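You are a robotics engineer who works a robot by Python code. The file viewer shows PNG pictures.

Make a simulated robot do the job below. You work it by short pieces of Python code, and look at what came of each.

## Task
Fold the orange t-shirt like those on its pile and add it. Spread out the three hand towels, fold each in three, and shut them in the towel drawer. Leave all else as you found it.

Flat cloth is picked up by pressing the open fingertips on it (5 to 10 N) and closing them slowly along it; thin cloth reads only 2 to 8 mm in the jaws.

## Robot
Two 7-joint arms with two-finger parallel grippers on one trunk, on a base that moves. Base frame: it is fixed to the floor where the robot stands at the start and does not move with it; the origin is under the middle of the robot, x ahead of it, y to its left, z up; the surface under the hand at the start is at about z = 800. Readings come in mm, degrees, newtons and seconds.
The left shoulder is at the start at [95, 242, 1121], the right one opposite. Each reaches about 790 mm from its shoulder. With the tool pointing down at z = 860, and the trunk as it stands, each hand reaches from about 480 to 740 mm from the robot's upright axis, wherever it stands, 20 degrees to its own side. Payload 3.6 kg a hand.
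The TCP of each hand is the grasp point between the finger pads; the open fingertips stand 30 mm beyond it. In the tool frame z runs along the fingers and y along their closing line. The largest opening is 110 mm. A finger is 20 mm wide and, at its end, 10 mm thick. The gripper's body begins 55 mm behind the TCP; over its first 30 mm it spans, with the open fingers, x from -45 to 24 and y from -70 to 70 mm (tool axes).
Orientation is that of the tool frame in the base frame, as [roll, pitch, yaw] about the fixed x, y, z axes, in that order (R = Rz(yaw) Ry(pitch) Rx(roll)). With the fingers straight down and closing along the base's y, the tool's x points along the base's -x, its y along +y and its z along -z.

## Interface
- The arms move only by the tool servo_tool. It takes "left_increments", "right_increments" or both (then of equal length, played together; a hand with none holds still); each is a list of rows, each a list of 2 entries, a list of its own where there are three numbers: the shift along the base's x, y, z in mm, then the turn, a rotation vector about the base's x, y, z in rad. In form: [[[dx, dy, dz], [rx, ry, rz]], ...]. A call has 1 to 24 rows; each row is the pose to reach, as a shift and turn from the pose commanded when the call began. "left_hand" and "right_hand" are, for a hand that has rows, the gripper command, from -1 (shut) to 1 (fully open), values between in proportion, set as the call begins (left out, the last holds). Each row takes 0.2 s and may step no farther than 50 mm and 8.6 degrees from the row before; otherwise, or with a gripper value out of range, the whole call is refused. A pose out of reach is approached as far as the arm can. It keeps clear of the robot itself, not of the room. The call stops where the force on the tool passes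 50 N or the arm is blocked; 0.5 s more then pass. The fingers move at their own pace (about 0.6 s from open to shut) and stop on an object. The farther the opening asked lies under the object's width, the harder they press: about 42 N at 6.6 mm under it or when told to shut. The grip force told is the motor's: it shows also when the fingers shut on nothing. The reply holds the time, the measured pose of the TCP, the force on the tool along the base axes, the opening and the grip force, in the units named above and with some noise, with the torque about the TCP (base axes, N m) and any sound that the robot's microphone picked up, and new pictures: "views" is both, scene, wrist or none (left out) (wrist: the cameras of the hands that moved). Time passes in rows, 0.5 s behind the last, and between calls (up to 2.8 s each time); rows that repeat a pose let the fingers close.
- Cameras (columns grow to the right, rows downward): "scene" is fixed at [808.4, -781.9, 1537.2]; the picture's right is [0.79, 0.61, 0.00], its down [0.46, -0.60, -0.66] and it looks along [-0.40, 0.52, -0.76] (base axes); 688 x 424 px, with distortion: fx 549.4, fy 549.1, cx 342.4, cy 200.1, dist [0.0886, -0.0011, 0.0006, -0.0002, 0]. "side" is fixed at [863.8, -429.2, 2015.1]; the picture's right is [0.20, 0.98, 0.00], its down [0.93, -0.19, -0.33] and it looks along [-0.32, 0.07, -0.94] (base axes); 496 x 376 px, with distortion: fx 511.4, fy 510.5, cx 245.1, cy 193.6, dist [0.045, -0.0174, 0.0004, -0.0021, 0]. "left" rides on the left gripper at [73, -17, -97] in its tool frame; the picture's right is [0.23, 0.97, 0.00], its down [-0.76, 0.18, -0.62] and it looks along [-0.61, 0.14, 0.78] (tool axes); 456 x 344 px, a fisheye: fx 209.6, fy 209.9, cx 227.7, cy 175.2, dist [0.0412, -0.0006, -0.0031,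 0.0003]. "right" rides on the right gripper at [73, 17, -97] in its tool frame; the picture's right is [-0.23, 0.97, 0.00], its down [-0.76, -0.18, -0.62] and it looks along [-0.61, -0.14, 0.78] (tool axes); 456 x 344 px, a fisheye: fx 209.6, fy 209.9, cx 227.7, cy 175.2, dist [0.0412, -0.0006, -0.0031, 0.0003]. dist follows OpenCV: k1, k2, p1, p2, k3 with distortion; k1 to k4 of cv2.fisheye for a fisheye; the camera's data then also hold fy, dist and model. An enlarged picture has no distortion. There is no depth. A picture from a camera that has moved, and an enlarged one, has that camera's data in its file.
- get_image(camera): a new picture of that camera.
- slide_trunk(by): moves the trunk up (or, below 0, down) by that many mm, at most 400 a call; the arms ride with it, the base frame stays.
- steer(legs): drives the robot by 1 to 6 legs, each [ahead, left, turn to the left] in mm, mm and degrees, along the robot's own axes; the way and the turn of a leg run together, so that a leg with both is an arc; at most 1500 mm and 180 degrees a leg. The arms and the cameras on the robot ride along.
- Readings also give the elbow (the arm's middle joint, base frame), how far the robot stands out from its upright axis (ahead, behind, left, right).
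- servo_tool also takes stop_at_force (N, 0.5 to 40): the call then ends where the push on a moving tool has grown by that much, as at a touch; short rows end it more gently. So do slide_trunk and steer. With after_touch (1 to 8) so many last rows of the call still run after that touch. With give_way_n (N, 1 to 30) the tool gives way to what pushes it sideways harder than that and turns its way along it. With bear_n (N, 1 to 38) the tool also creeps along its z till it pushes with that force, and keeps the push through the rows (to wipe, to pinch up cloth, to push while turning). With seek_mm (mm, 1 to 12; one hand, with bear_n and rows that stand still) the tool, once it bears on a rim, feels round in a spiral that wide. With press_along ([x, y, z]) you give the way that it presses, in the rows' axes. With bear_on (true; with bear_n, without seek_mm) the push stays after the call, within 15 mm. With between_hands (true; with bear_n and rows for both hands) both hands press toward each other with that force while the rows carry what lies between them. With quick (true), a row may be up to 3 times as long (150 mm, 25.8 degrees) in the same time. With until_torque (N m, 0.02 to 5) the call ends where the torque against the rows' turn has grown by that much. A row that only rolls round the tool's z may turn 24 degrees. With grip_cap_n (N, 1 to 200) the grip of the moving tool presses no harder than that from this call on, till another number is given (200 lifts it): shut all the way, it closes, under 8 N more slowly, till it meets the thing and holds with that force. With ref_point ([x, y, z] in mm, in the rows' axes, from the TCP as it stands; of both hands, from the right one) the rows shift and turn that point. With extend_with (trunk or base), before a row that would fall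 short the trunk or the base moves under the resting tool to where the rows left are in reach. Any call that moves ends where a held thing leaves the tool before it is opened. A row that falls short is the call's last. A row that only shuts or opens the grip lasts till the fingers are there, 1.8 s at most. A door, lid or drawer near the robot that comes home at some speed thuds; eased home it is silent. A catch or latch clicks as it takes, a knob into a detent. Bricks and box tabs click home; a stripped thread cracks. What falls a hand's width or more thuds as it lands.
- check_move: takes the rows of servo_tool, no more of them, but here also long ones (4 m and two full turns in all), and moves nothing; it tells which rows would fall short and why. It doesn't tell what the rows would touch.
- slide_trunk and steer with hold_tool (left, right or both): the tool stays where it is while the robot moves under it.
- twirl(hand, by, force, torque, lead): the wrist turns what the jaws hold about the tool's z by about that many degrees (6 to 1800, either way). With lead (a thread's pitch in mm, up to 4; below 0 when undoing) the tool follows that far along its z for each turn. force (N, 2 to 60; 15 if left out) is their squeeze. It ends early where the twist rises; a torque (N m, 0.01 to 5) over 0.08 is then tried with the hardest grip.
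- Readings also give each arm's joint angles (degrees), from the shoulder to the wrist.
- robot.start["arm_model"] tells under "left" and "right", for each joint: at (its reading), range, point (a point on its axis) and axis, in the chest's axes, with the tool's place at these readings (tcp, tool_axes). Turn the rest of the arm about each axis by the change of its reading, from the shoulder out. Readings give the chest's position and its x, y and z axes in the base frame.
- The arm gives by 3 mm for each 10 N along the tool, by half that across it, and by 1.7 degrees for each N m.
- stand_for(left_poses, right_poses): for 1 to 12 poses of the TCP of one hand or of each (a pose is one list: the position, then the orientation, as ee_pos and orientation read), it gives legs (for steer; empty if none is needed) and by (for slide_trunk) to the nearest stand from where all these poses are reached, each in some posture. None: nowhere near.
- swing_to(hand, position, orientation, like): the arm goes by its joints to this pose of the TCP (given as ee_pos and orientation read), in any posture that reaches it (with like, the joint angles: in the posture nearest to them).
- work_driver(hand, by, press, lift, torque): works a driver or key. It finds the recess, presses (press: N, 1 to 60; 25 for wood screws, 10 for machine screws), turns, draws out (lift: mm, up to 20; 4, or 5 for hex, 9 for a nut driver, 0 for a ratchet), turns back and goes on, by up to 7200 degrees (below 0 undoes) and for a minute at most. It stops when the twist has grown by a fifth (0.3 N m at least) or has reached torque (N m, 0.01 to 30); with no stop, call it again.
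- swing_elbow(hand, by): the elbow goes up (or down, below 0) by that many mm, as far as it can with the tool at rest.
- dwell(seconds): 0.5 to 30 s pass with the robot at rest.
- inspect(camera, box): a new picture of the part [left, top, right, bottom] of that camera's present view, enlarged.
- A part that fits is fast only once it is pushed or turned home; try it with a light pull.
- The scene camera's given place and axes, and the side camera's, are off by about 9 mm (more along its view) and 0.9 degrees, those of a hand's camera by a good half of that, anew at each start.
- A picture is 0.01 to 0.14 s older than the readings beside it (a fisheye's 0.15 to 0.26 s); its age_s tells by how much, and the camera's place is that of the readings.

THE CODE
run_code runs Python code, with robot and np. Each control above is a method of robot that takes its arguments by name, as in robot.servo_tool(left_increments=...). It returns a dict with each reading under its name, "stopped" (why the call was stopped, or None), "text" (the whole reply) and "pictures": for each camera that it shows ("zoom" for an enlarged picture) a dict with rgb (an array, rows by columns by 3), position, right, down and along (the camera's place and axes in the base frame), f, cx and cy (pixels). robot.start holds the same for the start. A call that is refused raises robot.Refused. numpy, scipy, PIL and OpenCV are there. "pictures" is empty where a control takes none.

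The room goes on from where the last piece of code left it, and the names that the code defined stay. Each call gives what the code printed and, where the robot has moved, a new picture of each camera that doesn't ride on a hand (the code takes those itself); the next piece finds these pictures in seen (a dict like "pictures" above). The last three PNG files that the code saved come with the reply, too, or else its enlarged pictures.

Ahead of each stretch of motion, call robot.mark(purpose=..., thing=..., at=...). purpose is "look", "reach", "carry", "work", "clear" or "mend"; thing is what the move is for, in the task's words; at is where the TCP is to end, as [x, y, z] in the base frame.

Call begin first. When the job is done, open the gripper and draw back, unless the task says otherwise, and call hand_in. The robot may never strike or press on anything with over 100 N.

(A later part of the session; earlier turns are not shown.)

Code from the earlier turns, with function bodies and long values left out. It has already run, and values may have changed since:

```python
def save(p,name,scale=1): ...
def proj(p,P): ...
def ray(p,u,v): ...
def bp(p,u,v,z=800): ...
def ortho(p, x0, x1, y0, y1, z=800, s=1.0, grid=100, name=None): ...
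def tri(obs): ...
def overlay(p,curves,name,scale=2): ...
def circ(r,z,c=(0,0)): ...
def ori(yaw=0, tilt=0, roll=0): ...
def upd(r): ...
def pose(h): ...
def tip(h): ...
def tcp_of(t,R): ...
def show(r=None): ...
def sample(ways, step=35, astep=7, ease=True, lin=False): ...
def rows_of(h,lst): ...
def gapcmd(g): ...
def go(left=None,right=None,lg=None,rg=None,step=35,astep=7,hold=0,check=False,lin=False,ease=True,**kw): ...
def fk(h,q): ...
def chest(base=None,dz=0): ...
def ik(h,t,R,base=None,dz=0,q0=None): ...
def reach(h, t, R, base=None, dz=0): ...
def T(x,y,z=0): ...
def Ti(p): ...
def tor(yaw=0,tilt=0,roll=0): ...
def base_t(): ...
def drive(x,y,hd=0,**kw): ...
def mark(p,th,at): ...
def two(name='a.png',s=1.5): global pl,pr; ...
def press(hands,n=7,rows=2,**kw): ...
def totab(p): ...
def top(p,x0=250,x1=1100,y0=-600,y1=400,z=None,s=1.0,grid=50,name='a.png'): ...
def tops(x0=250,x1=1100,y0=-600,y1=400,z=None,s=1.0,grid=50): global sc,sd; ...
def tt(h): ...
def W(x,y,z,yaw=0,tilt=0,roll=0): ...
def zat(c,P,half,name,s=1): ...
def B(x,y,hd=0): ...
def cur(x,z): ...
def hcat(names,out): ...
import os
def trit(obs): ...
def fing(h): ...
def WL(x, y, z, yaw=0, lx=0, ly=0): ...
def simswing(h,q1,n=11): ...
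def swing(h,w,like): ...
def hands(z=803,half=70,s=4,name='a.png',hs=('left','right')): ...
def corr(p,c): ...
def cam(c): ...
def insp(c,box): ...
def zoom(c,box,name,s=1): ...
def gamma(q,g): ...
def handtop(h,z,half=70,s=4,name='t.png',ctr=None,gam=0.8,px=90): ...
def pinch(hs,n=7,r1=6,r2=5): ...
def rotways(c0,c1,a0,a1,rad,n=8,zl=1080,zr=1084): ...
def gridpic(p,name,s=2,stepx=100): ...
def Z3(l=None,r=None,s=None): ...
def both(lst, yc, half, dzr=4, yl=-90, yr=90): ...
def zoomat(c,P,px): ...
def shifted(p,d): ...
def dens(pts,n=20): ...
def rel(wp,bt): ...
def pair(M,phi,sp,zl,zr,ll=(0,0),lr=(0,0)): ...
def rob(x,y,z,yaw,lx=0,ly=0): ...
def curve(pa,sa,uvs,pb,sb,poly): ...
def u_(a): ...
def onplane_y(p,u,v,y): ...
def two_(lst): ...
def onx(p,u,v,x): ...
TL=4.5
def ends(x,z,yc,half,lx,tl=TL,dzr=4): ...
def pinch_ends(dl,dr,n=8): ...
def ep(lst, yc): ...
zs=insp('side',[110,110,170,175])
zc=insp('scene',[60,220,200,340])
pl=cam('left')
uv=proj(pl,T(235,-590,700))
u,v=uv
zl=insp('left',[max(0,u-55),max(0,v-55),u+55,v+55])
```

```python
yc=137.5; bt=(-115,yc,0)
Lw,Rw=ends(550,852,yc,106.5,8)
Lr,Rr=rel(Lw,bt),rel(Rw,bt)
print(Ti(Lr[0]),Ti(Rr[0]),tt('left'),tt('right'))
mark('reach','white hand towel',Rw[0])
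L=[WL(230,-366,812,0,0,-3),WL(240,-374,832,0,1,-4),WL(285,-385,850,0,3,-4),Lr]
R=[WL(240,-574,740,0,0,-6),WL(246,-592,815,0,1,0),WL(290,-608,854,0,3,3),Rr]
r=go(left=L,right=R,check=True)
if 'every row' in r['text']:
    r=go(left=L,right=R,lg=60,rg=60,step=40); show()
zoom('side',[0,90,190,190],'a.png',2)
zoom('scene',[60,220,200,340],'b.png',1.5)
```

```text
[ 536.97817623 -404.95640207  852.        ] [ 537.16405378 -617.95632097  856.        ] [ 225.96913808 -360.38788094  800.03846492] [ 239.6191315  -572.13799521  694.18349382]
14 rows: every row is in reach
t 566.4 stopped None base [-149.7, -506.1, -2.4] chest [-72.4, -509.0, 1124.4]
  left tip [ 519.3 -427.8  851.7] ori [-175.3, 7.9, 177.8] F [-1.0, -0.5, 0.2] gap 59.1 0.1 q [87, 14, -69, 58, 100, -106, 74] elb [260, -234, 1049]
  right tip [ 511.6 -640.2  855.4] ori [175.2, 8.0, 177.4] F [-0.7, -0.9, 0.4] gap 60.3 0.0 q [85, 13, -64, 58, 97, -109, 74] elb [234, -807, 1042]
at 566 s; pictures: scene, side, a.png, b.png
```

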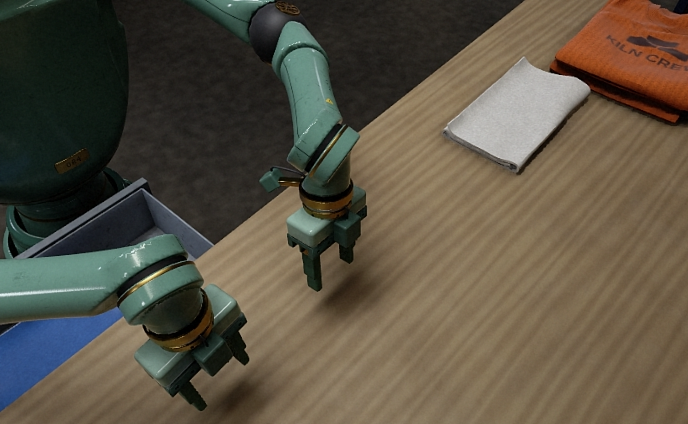

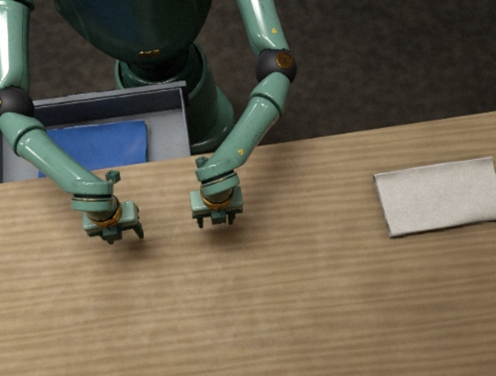

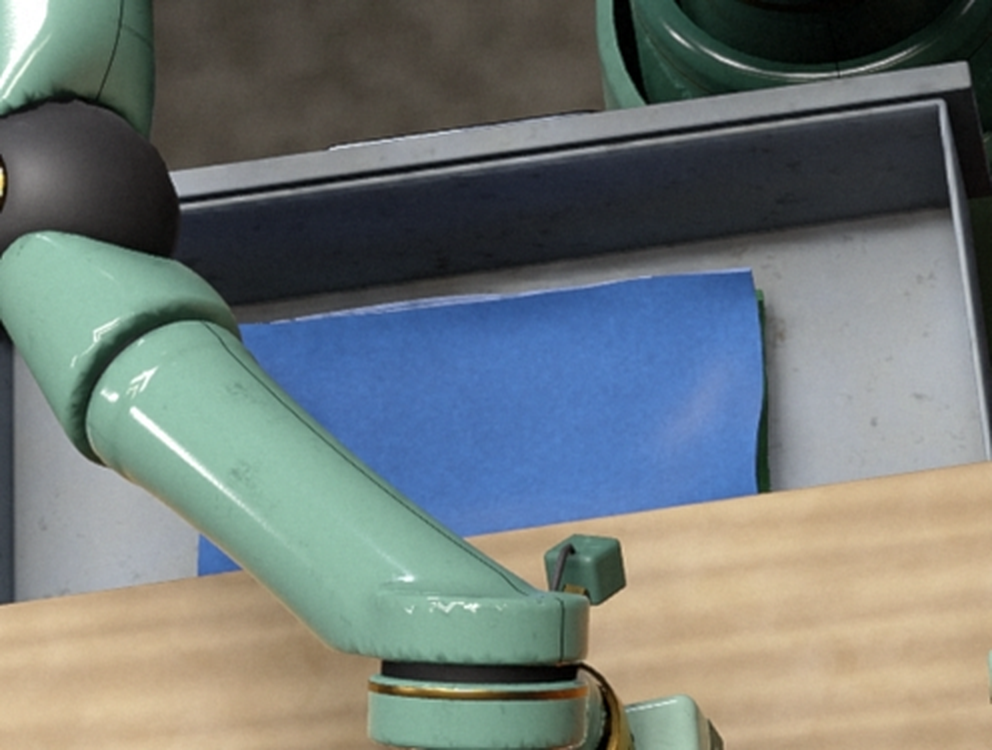

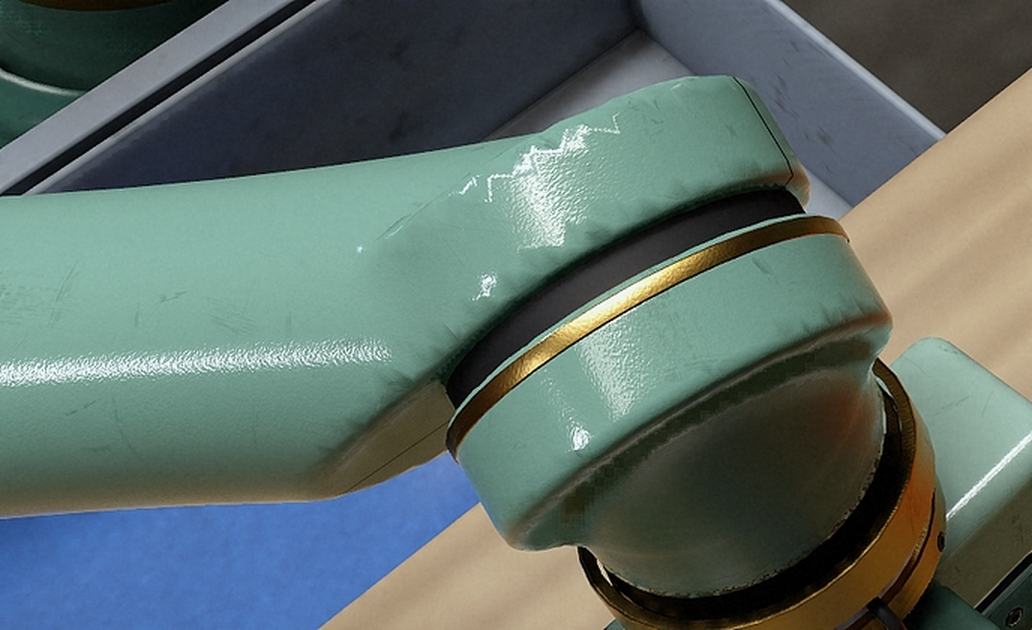

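```python
mark('reach','white hand towel',T(550,31,856))
r=drive(-115,122,0); show()
print(tt('left'),tt('right'))
hands(808,half=100,s=3)
two('b.png')
```

```text
drive -> [-117.   127.5    0.8] None
t 570.1 stopped None base [-111.4, 132.4, -1.6] chest [-35.9, 131.5, 1124.6]
  left tip [554.4 222.2 851.8] ori [-175.4, 7.9, 178.7] F [-0.4, -0.5, 0.5] gap 59.1 0.0 q [87, 14, -69, 58, 100, -106, 74] elb [292, 413, 1048]
  right tip [549.2   9.4 855.8] ori [175.3, 8.0, 178.3] F [-1.0, -0.1, -0.1] gap 60.3 0.1 q [85, 13, -64, 58, 98, -109, 74] elb [275, -162, 1042]
[544.34911708 245.69557808 851.78043264] [548.32693212  32.90332998 855.79185459]
at 570 s; pictures: scene, side, a.png, b.png
```

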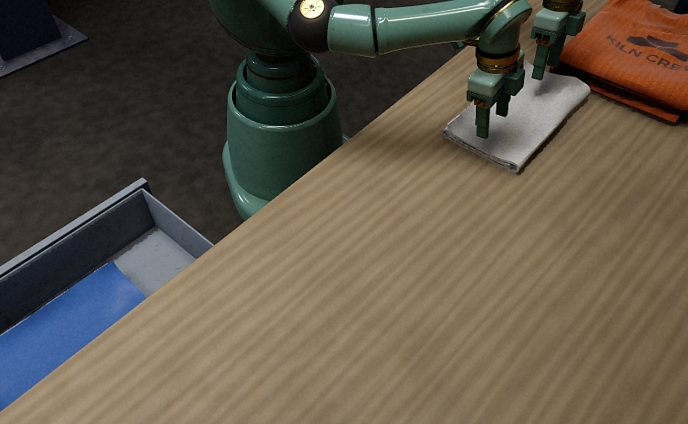

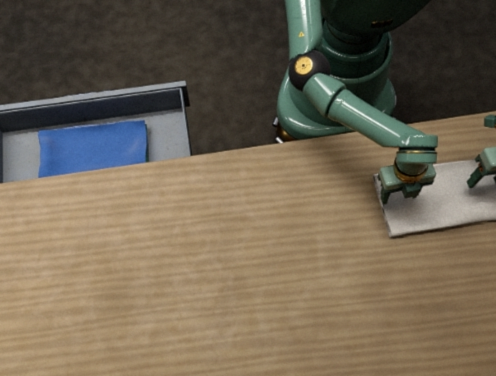

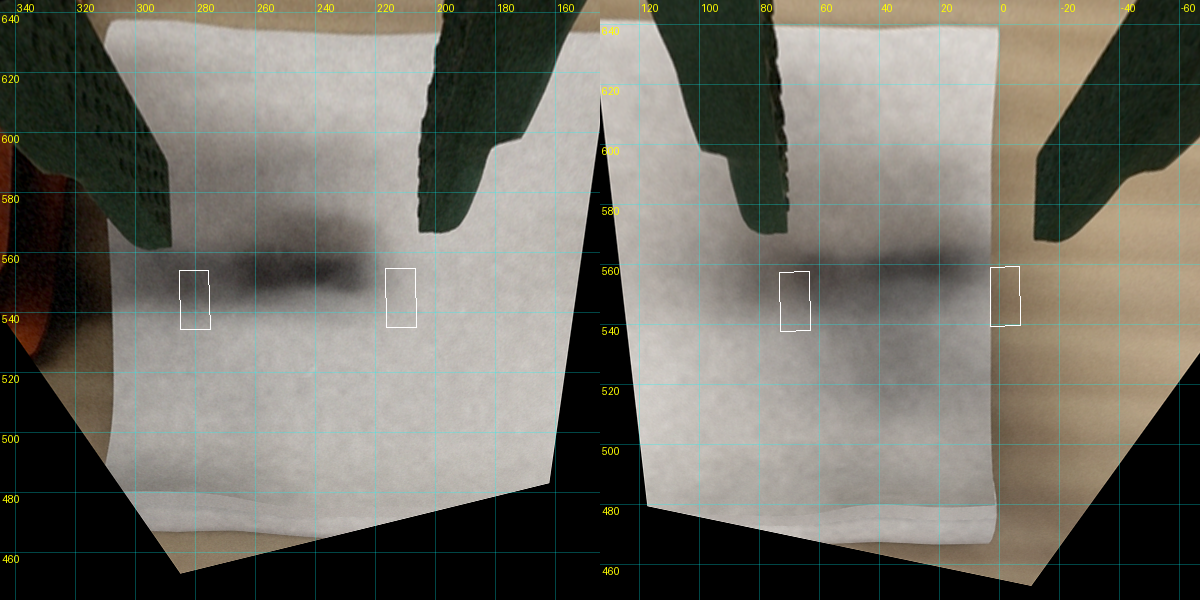

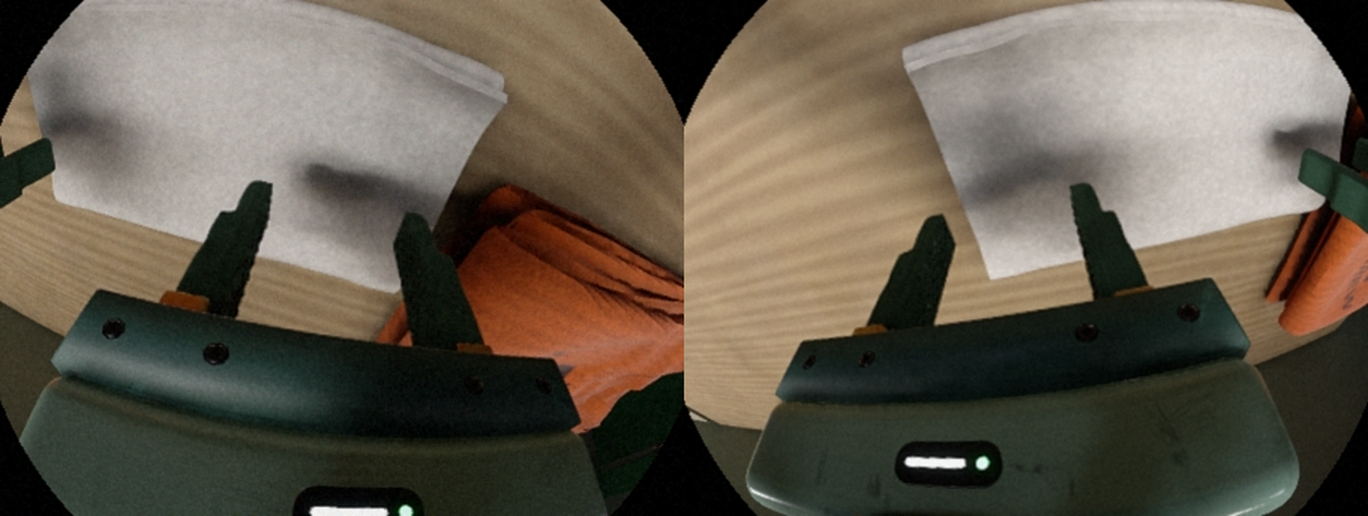

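```python
mark('reach','white hand towel',T(551,29.5,819))
r=go(right=[WL(551,29.5,819,0,8,TL)],step=20)
press(['right'],n=8,rows=6,press_along=[0,0,-1]); print('pressed',tt('right').round(1))
fr=[0.4,0.8,1,1,1,1,1]
r=upd(robot.servo_tool(right_increments=[[list(T(0,25*f_,0)),[0,0,0]] for f_ in fr],right_hand=-1,bear_n=8,press_along=[0,0,-1],grip_cap_n=45))
show(); print(tt('right'))
hands(808,half=100,s=3)
zoom('scene',[430,30,620,190],'b.png',1.5)
```

```text
pressed [551.3  29.8 807.5]
t 574.6 stopped None base [-111.4, 132.2, -1.6] chest [-36.5, 132.0, 1124.8]
  left tip [553.9 223.1 851.9] ori [-175.3, 7.9, 178.8] F [-0.7, -0.3, 0.4] gap 59.1 0.0 q [87, 14, -69, 58, 100, -106, 74] elb [292, 413, 1048]
  right tip [553.3  32.5 810.1] ori [175.1, 8.1, 177.3] F [0.0, 0.5, 11.5] gap 9.0 33.0 q [82, 8, -64, 51, 90, -102, 70] elb [274, -134, 1024]
[551.43419099  56.08499033 810.10783757]
at 575 s; pictures: scene, side, a.png, b.png
```

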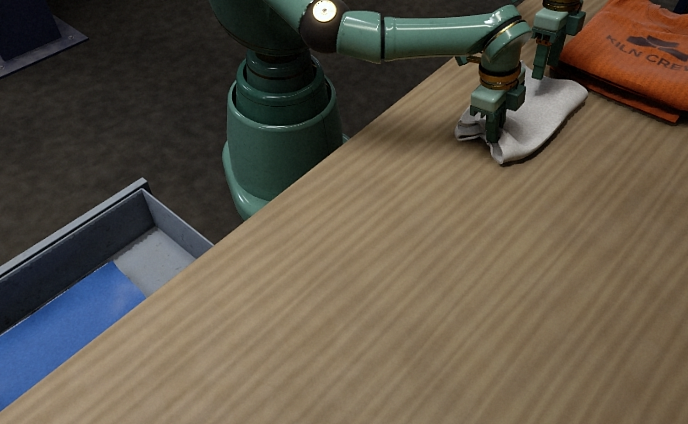

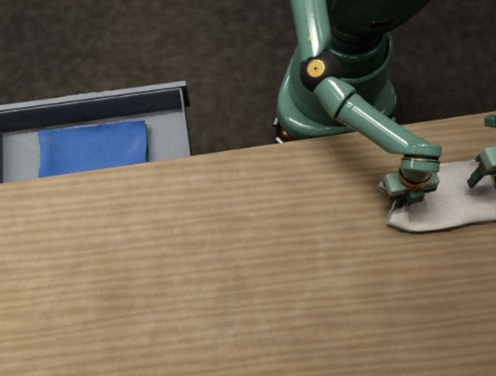

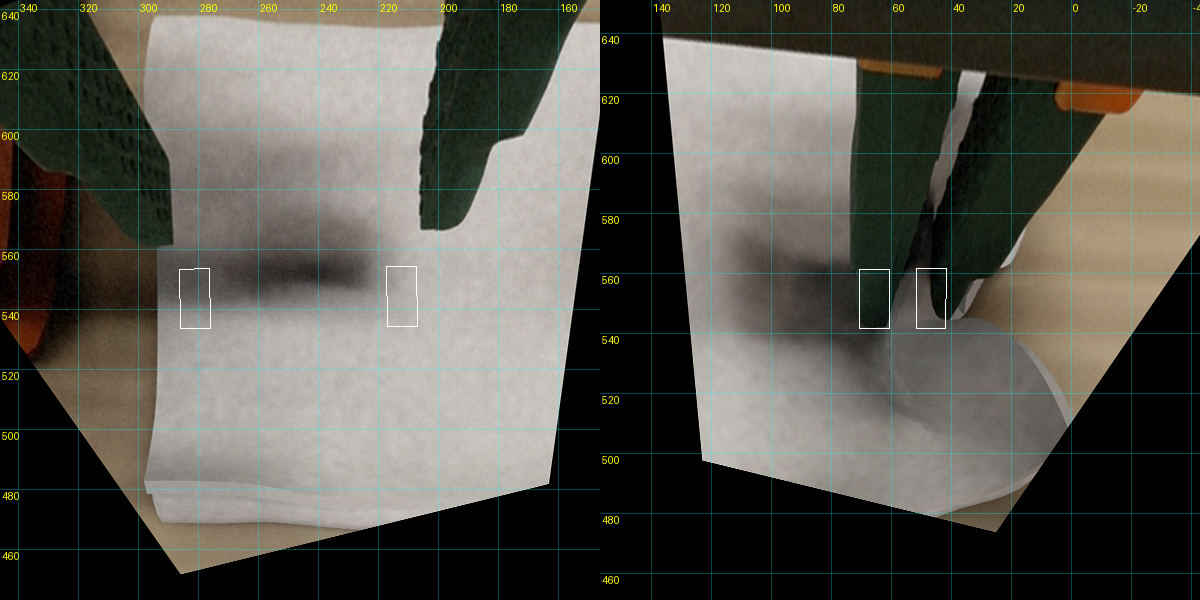

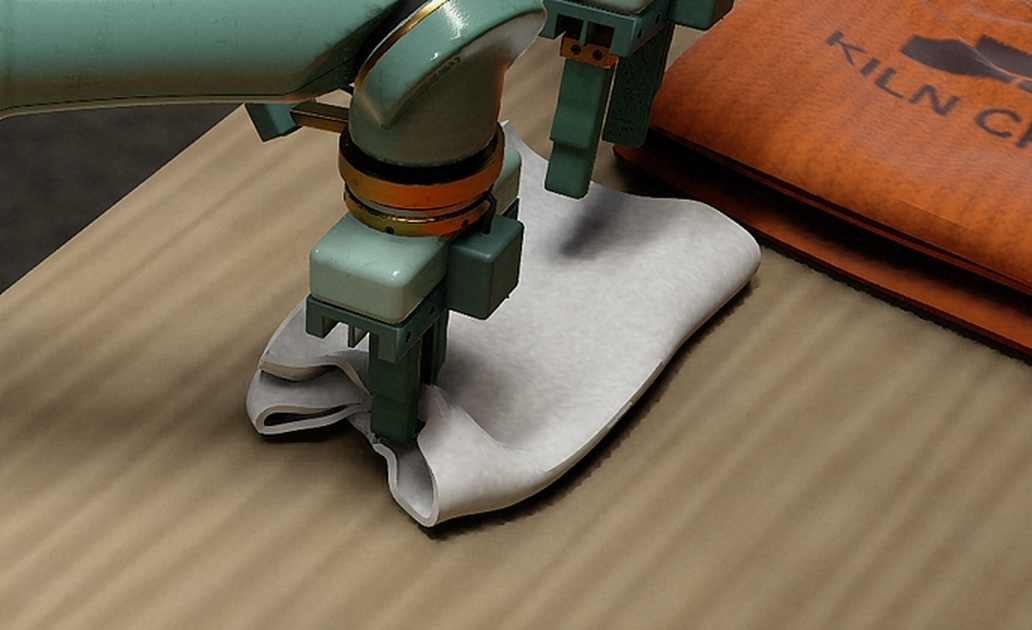

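```python
mark('reach','white hand towel',T(551,250,836))
r=go(left=[WL(551,250,838,0,8,-TL)],right=[WL(551,38,816,0,8,TL)],step=8); show()
hands(808,half=100,s=3)
zoom('scene',[450,100,520,175],'b.png',2)
```

```text
t 575.7 stopped None base [-111.4, 132.1, -1.6] chest [-36.0, 131.7, 1124.6]
  left tip [561.3 225.8 838. ] ori [-175.3, 7.8, 177.7] F [-1.1, -0.6, 0.6] gap 59.1 0.0 q [86, 12, -68, 54, 98, -104, 69] elb [292, 406, 1044]
  right tip [552.   13.8 812.9] ori [175.5, 8.0, 177.8] F [-0.6, 1.4, 3.9] gap 8.7 32.6 q [81, 11, -64, 54, 92, -103, 70] elb [271, -150, 1023]
at 576 s; pictures: scene, side, a.png, b.png
```

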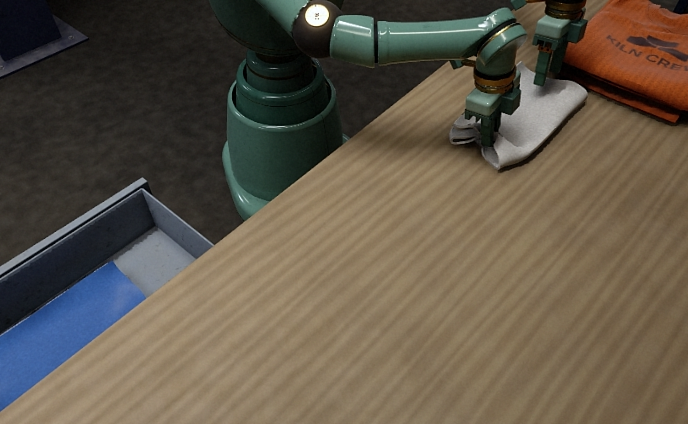

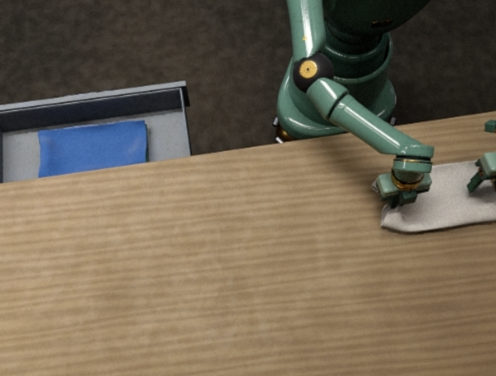

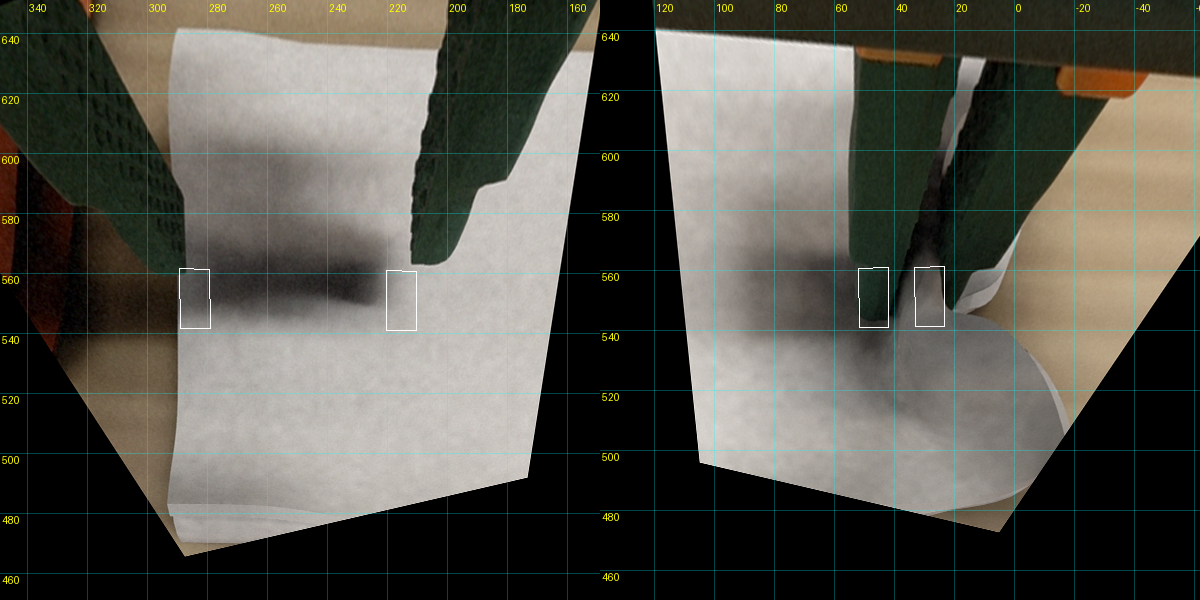

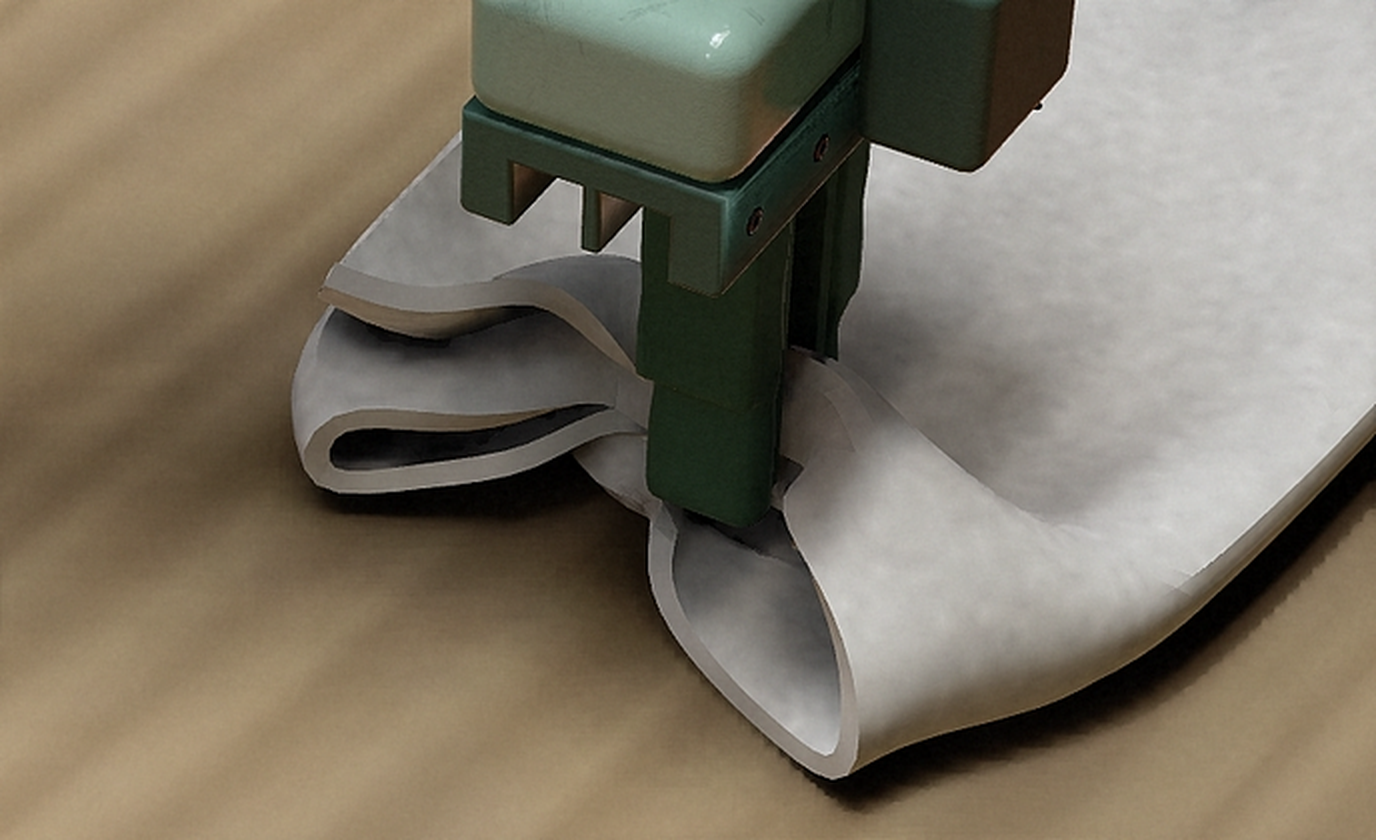

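```python
mark('reach','white hand towel',T(553,263.5,815))
r=go(left=[WL(553,263.5,828,0,8,-TL),WL(553,263.5,815,0,8,-TL)],step=14)
press(['left'],n=8,rows=6,press_along=[0,0,-1]); print('pressed',tt('left').round(1))
r=upd(robot.servo_tool(left_increments=[[list(T(0,-25*f_,0)),[0,0,0]] for f_ in fr],left_hand=-1,bear_n=8,press_along=[0,0,-1],grip_cap_n=45))
show(); print(tt('left'),tt('right'))
two('a.png')
zoom('scene',[430,30,620,190],'b.png',1.5)
```

```text
pressed [553.6 263.1 802.3]
t 580.1 stopped None base [-111.4, 132.1, -1.6] chest [-36.7, 131.9, 1124.8]
  left tip [563.2 215.2 804.6] ori [-175.7, 8.5, 177.1] F [-0.2, 1.9, 7.6] gap 13.1 41.7 q [83, 10, -68, 50, 93, -98, 65] elb [289, 390, 1029]
  right tip [551.7  13.6 813.1] ori [175.6, 8.1, 177.8] F [-0.6, 1.0, 4.4] gap 8.7 33.3 q [81, 11, -64, 54, 92, -103, 70] elb [271, -150, 1022]
[553.48697202 239.10857931 804.61304253] [550.61252466  37.20942803 813.08682562]
at 581 s; pictures: scene, side, a.png, b.png
```

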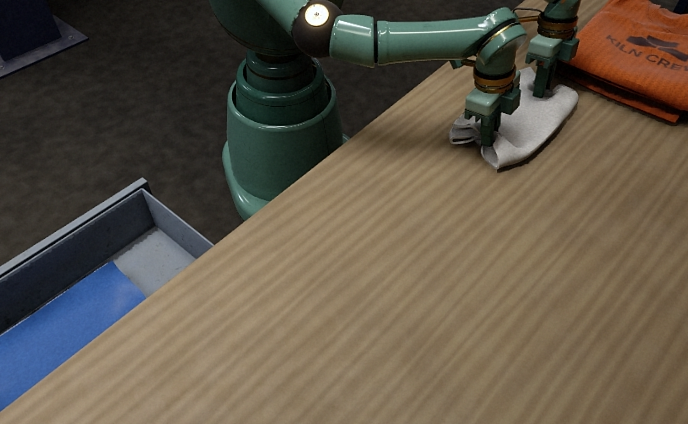

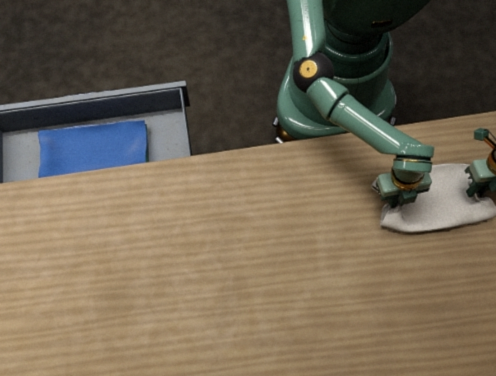

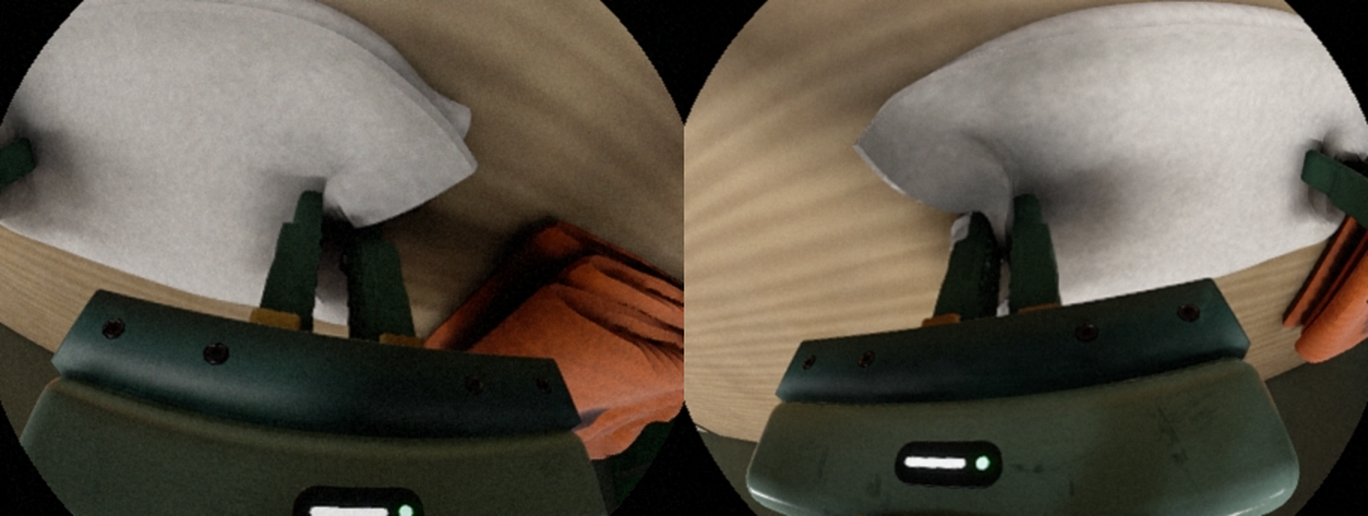

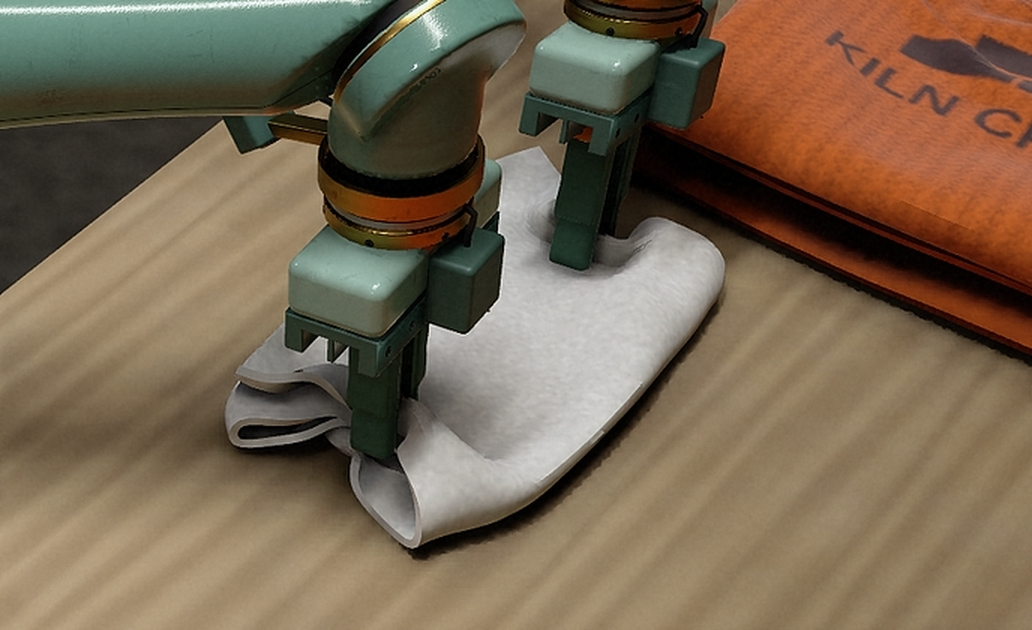

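```python
yc=138
mark('carry','white hand towel',T(222,-717,700))
r=go(**ep([(552,850,97,8,6)],yc),step=16,grip_cap_n=200); show()
zoom('scene',[430,40,580,180],'b.png',2)
two('a.png')
```

```text
t 582.1 stopped None base [-111.4, 132.1, -1.6] chest [-35.4, 131.9, 1124.4]
  left tip [562.1 210.5 846.1] ori [-174.3, 7.8, 177.9] F [-0.6, -0.6, -0.2] gap 12.7 41.3 q [86, 11, -67, 53, 98, -104, 70] elb [293, 396, 1046]
  right tip [553.6  17.1 851.9] ori [174.2, 7.8, 177.5] F [-0.8, -0.3, 0.4] gap 8.5 32.3 q [84, 11, -62, 56, 96, -108, 73] elb [276, -154, 1039]
at 582 s; pictures: scene, side, b.png, a.png
```

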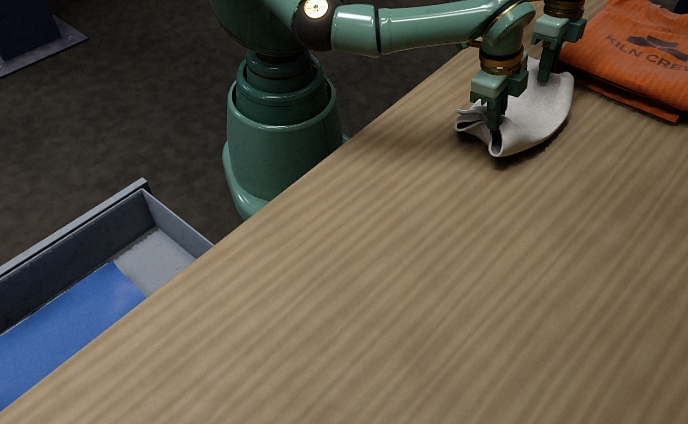

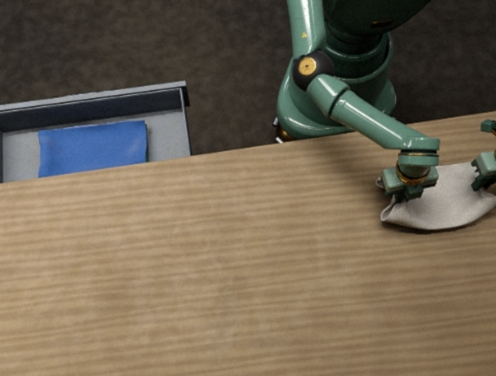

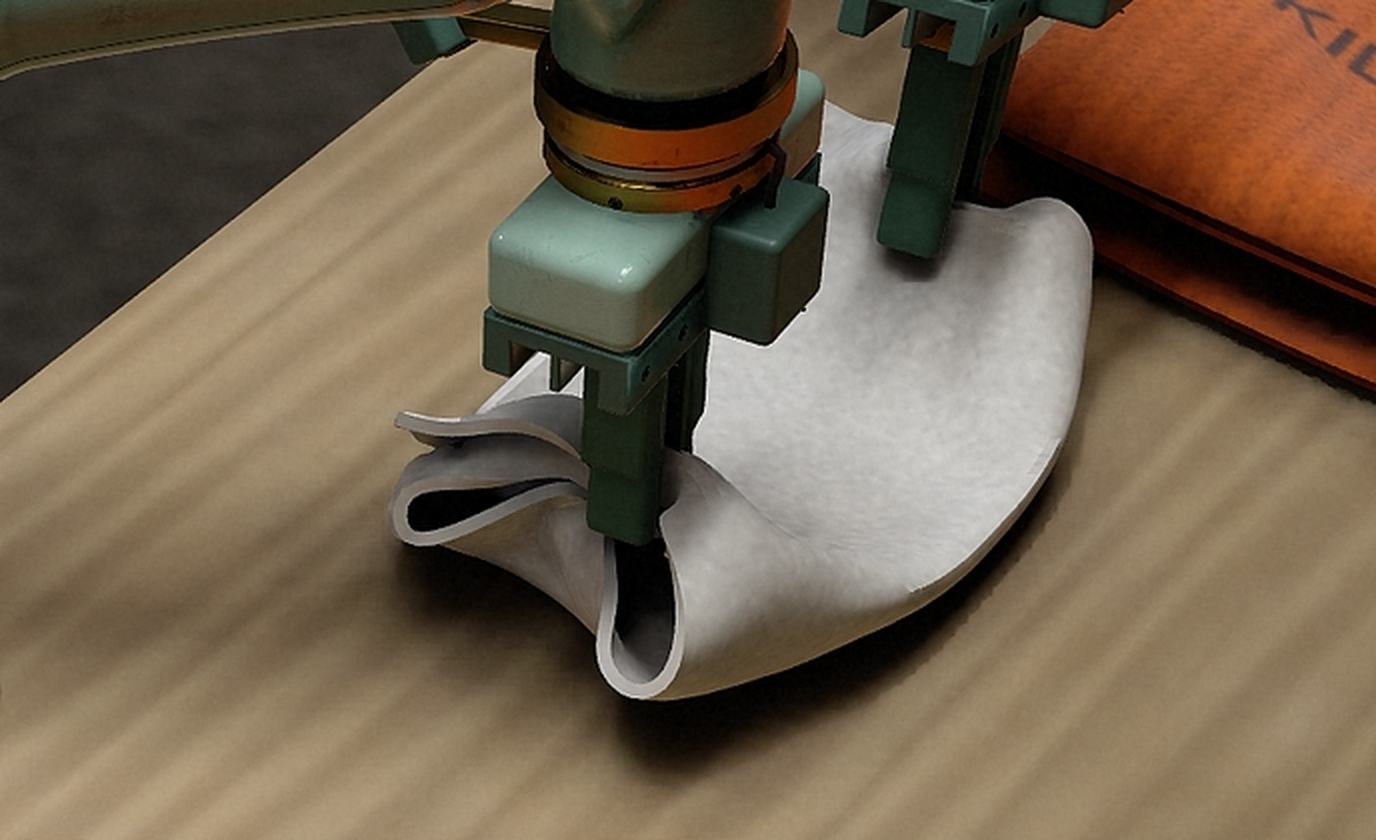

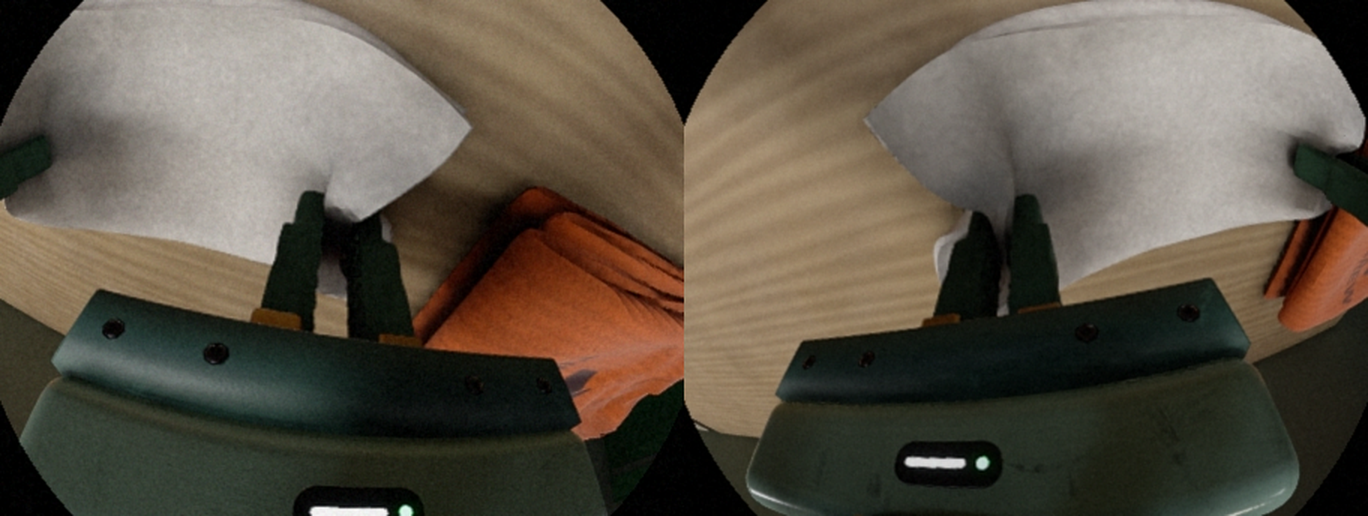

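```python
E=ep([(520,895,94,6,8),(440,905,93,4,8),(250,900,93,0,8)],yc-3)
r=go(**E,check=True)
if 'every row' in r['text']:
    r=go(**E,step=35); show()
    if min(r['left_finger_gap'],r['right_finger_gap'])>6:
        r=drive(-136,-708,0); show(); print(tt('left'),tt('right'))
two('a.png'); zoom('side',[0,60,210,200],'b.png',2)
```

```text
11 rows: every row is in reach
t 585.0 stopped None base [-111.4, 132.1, -1.6] chest [-35.8, 131.9, 1124.9]
  left tip [258.2 217.4 899.9] ori [-171.7, -0.3, 177.5] F [-0.5, -0.7, -0.6] gap 12.4 41.5 q [89, 38, -77, 132, 122, -112, 129] elb [253, 534, 1069]
  right tip [251.3  30.3 904.6] ori [172.2, 0.0, 177.6] F [-0.5, -0.1, 0.2] gap 8.5 31.9 q [88, 37, -75, 133, 124, -116, 133] elb [232, -283, 1065]
drive -> [-1.431e+02 -6.871e+02 -5.000e-01] None
t 590.0 stopped None base [-172.3, -680.4, -3.0] chest [-95.9, -683.3, 1125.0]
  left tip [ 201.2 -607.   900. ] ori [-171.8, -0.2, 175.7] F [-0.6, -0.7, -0.6] gap 12.4 42.2 q [89, 38, -77, 132, 122, -112, 129] elb [205, -290, 1069]
  right tip [ 188.1 -793.   904.3] ori [172.1, 0.0, 175.9] F [-0.8, 0.5, 0.2] gap 8.5 32.0 q [88, 37, -75, 133, 124, -116, 133] elb [159, -1105, 1064]
[ 226.93792964 -597.80446392  900.00689397] [ 221.82112195 -784.22176175  904.2847161 ]
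at 590 s; pictures: scene, side, a.png, b.png
```

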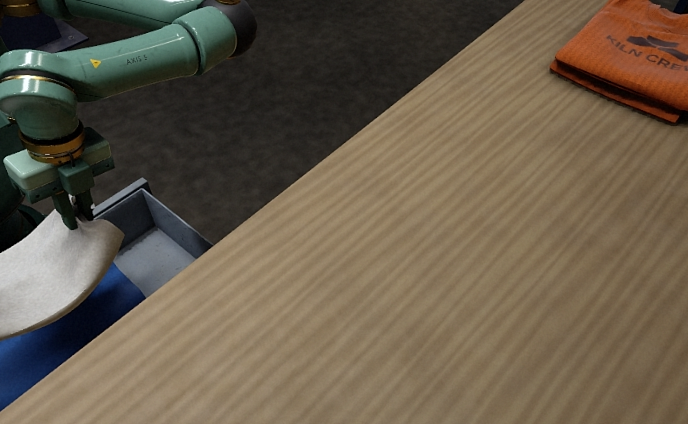

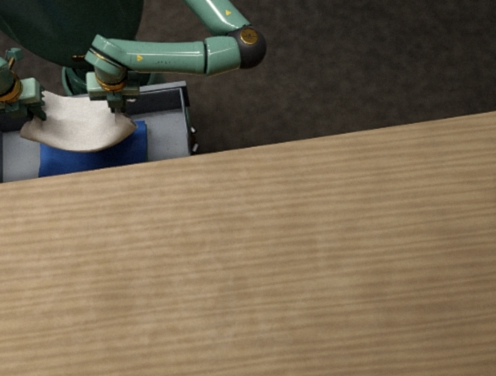

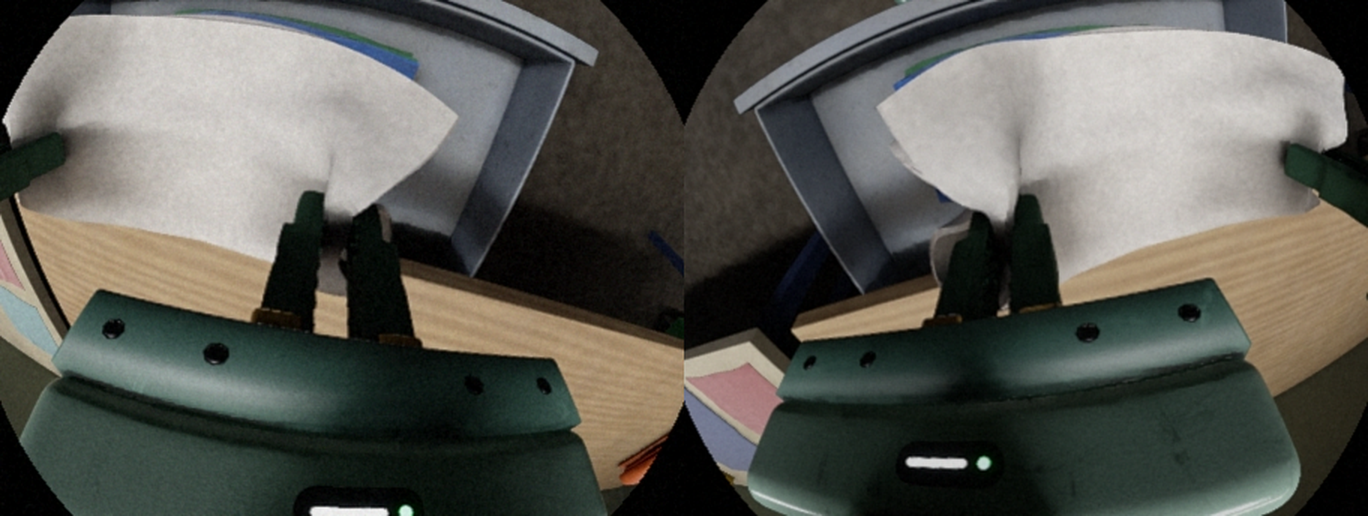

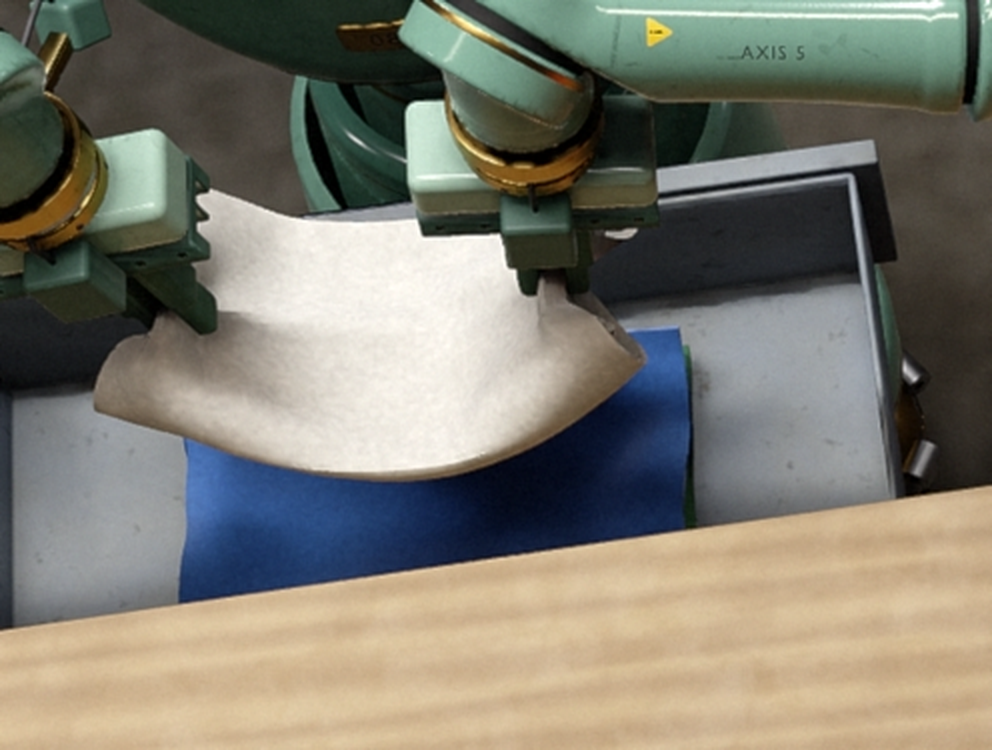

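```python
yc=-715
E=ep([(222,845,87,0,11),(221,778,83,0,13)],yc)
r=go(**E,check=True)
if 'every row' in r['text']:
    r=go(**E,step=25); show()
two('a.png'); zoom('side',[0,60,210,200],'b.png',2)
```

```text
5 rows: every row is in reach
t 592.2 stopped None base [-172.3, -680.2, -3.0] chest [-96.1, -682.9, 1125.0]
  left tip [ 193.4 -640.4  777.8] ori [-167.0, 0.0, 177.5] F [-0.6, -0.6, 0.0] gap 12.4 42.0 q [67, 34, -80, 126, 93, -102, 120] elb [172, -303, 968]
  right tip [ 186.7 -806.4  782.3] ori [167.0, -0.1, 177.5] F [-1.0, 0.2, 0.6] gap 8.5 31.8 q [61, 43, -72, 129, 96, -104, 111] elb [91, -1128, 967]
at 592 s; pictures: scene, side, a.png, b.png
```

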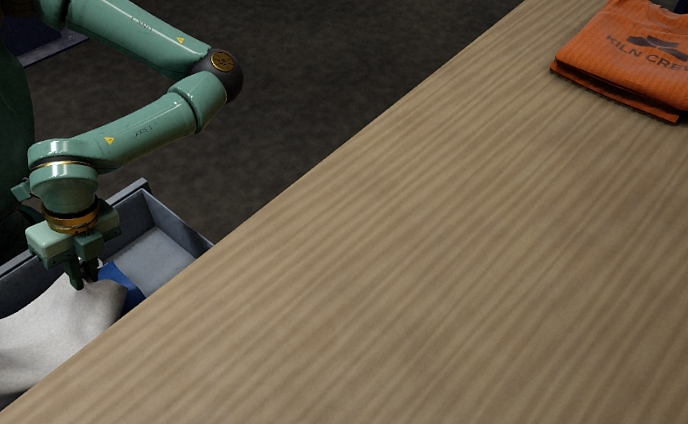

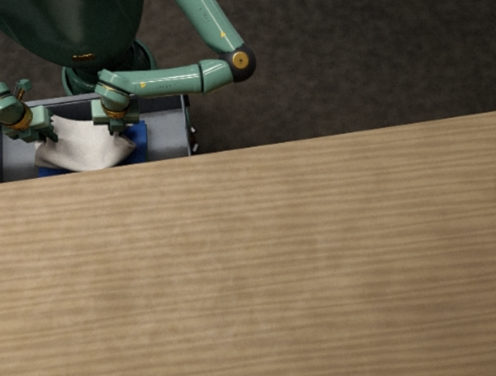

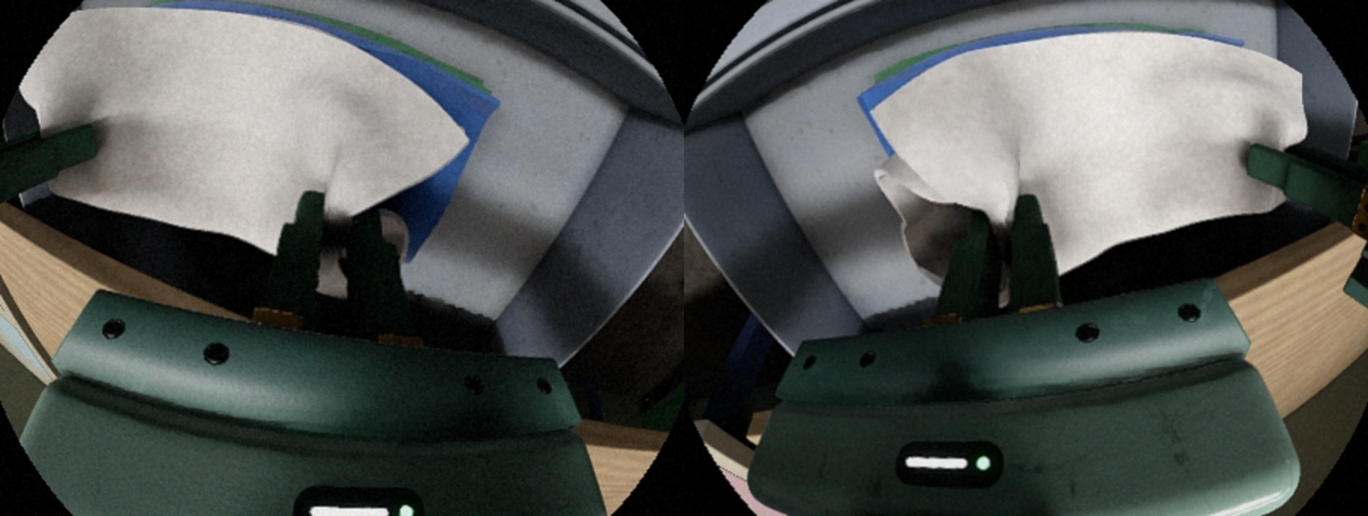

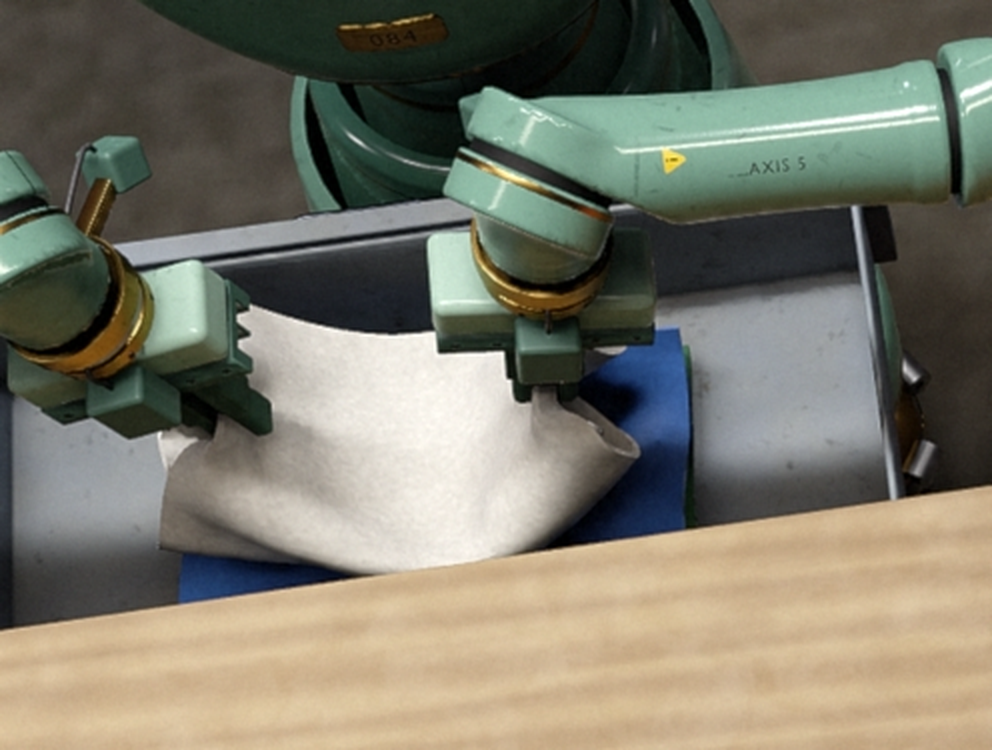

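```python
save(gamma(insp('right',[80,50,240,210]),0.8),'a.png',2)
save(gamma(insp('left',[0,0,160,160]),0.8),'b.png',2)
zoom('scene',[0,250,150,424],'c.png',2)
show()
```

```text
t 592.2 stopped None base [-172.3, -680.2, -3.0] chest [-96.1, -682.9, 1125.0]
  left tip [ 193.4 -640.4  777.8] ori [-167.0, 0.0, 177.5] F [-0.6, -0.6, 0.0] gap 12.4 42.0 q [67, 34, -80, 126, 93, -102, 120] elb [172, -303, 968]
  right tip [ 186.7 -806.4  782.3] ori [167.0, -0.1, 177.5] F [-1.0, 0.2, 0.6] gap 8.5 31.8 q [61, 43, -72, 129, 96, -104, 111] elb [91, -1128, 967]
at 592 s; pictures: a.png, b.png, c.png
```

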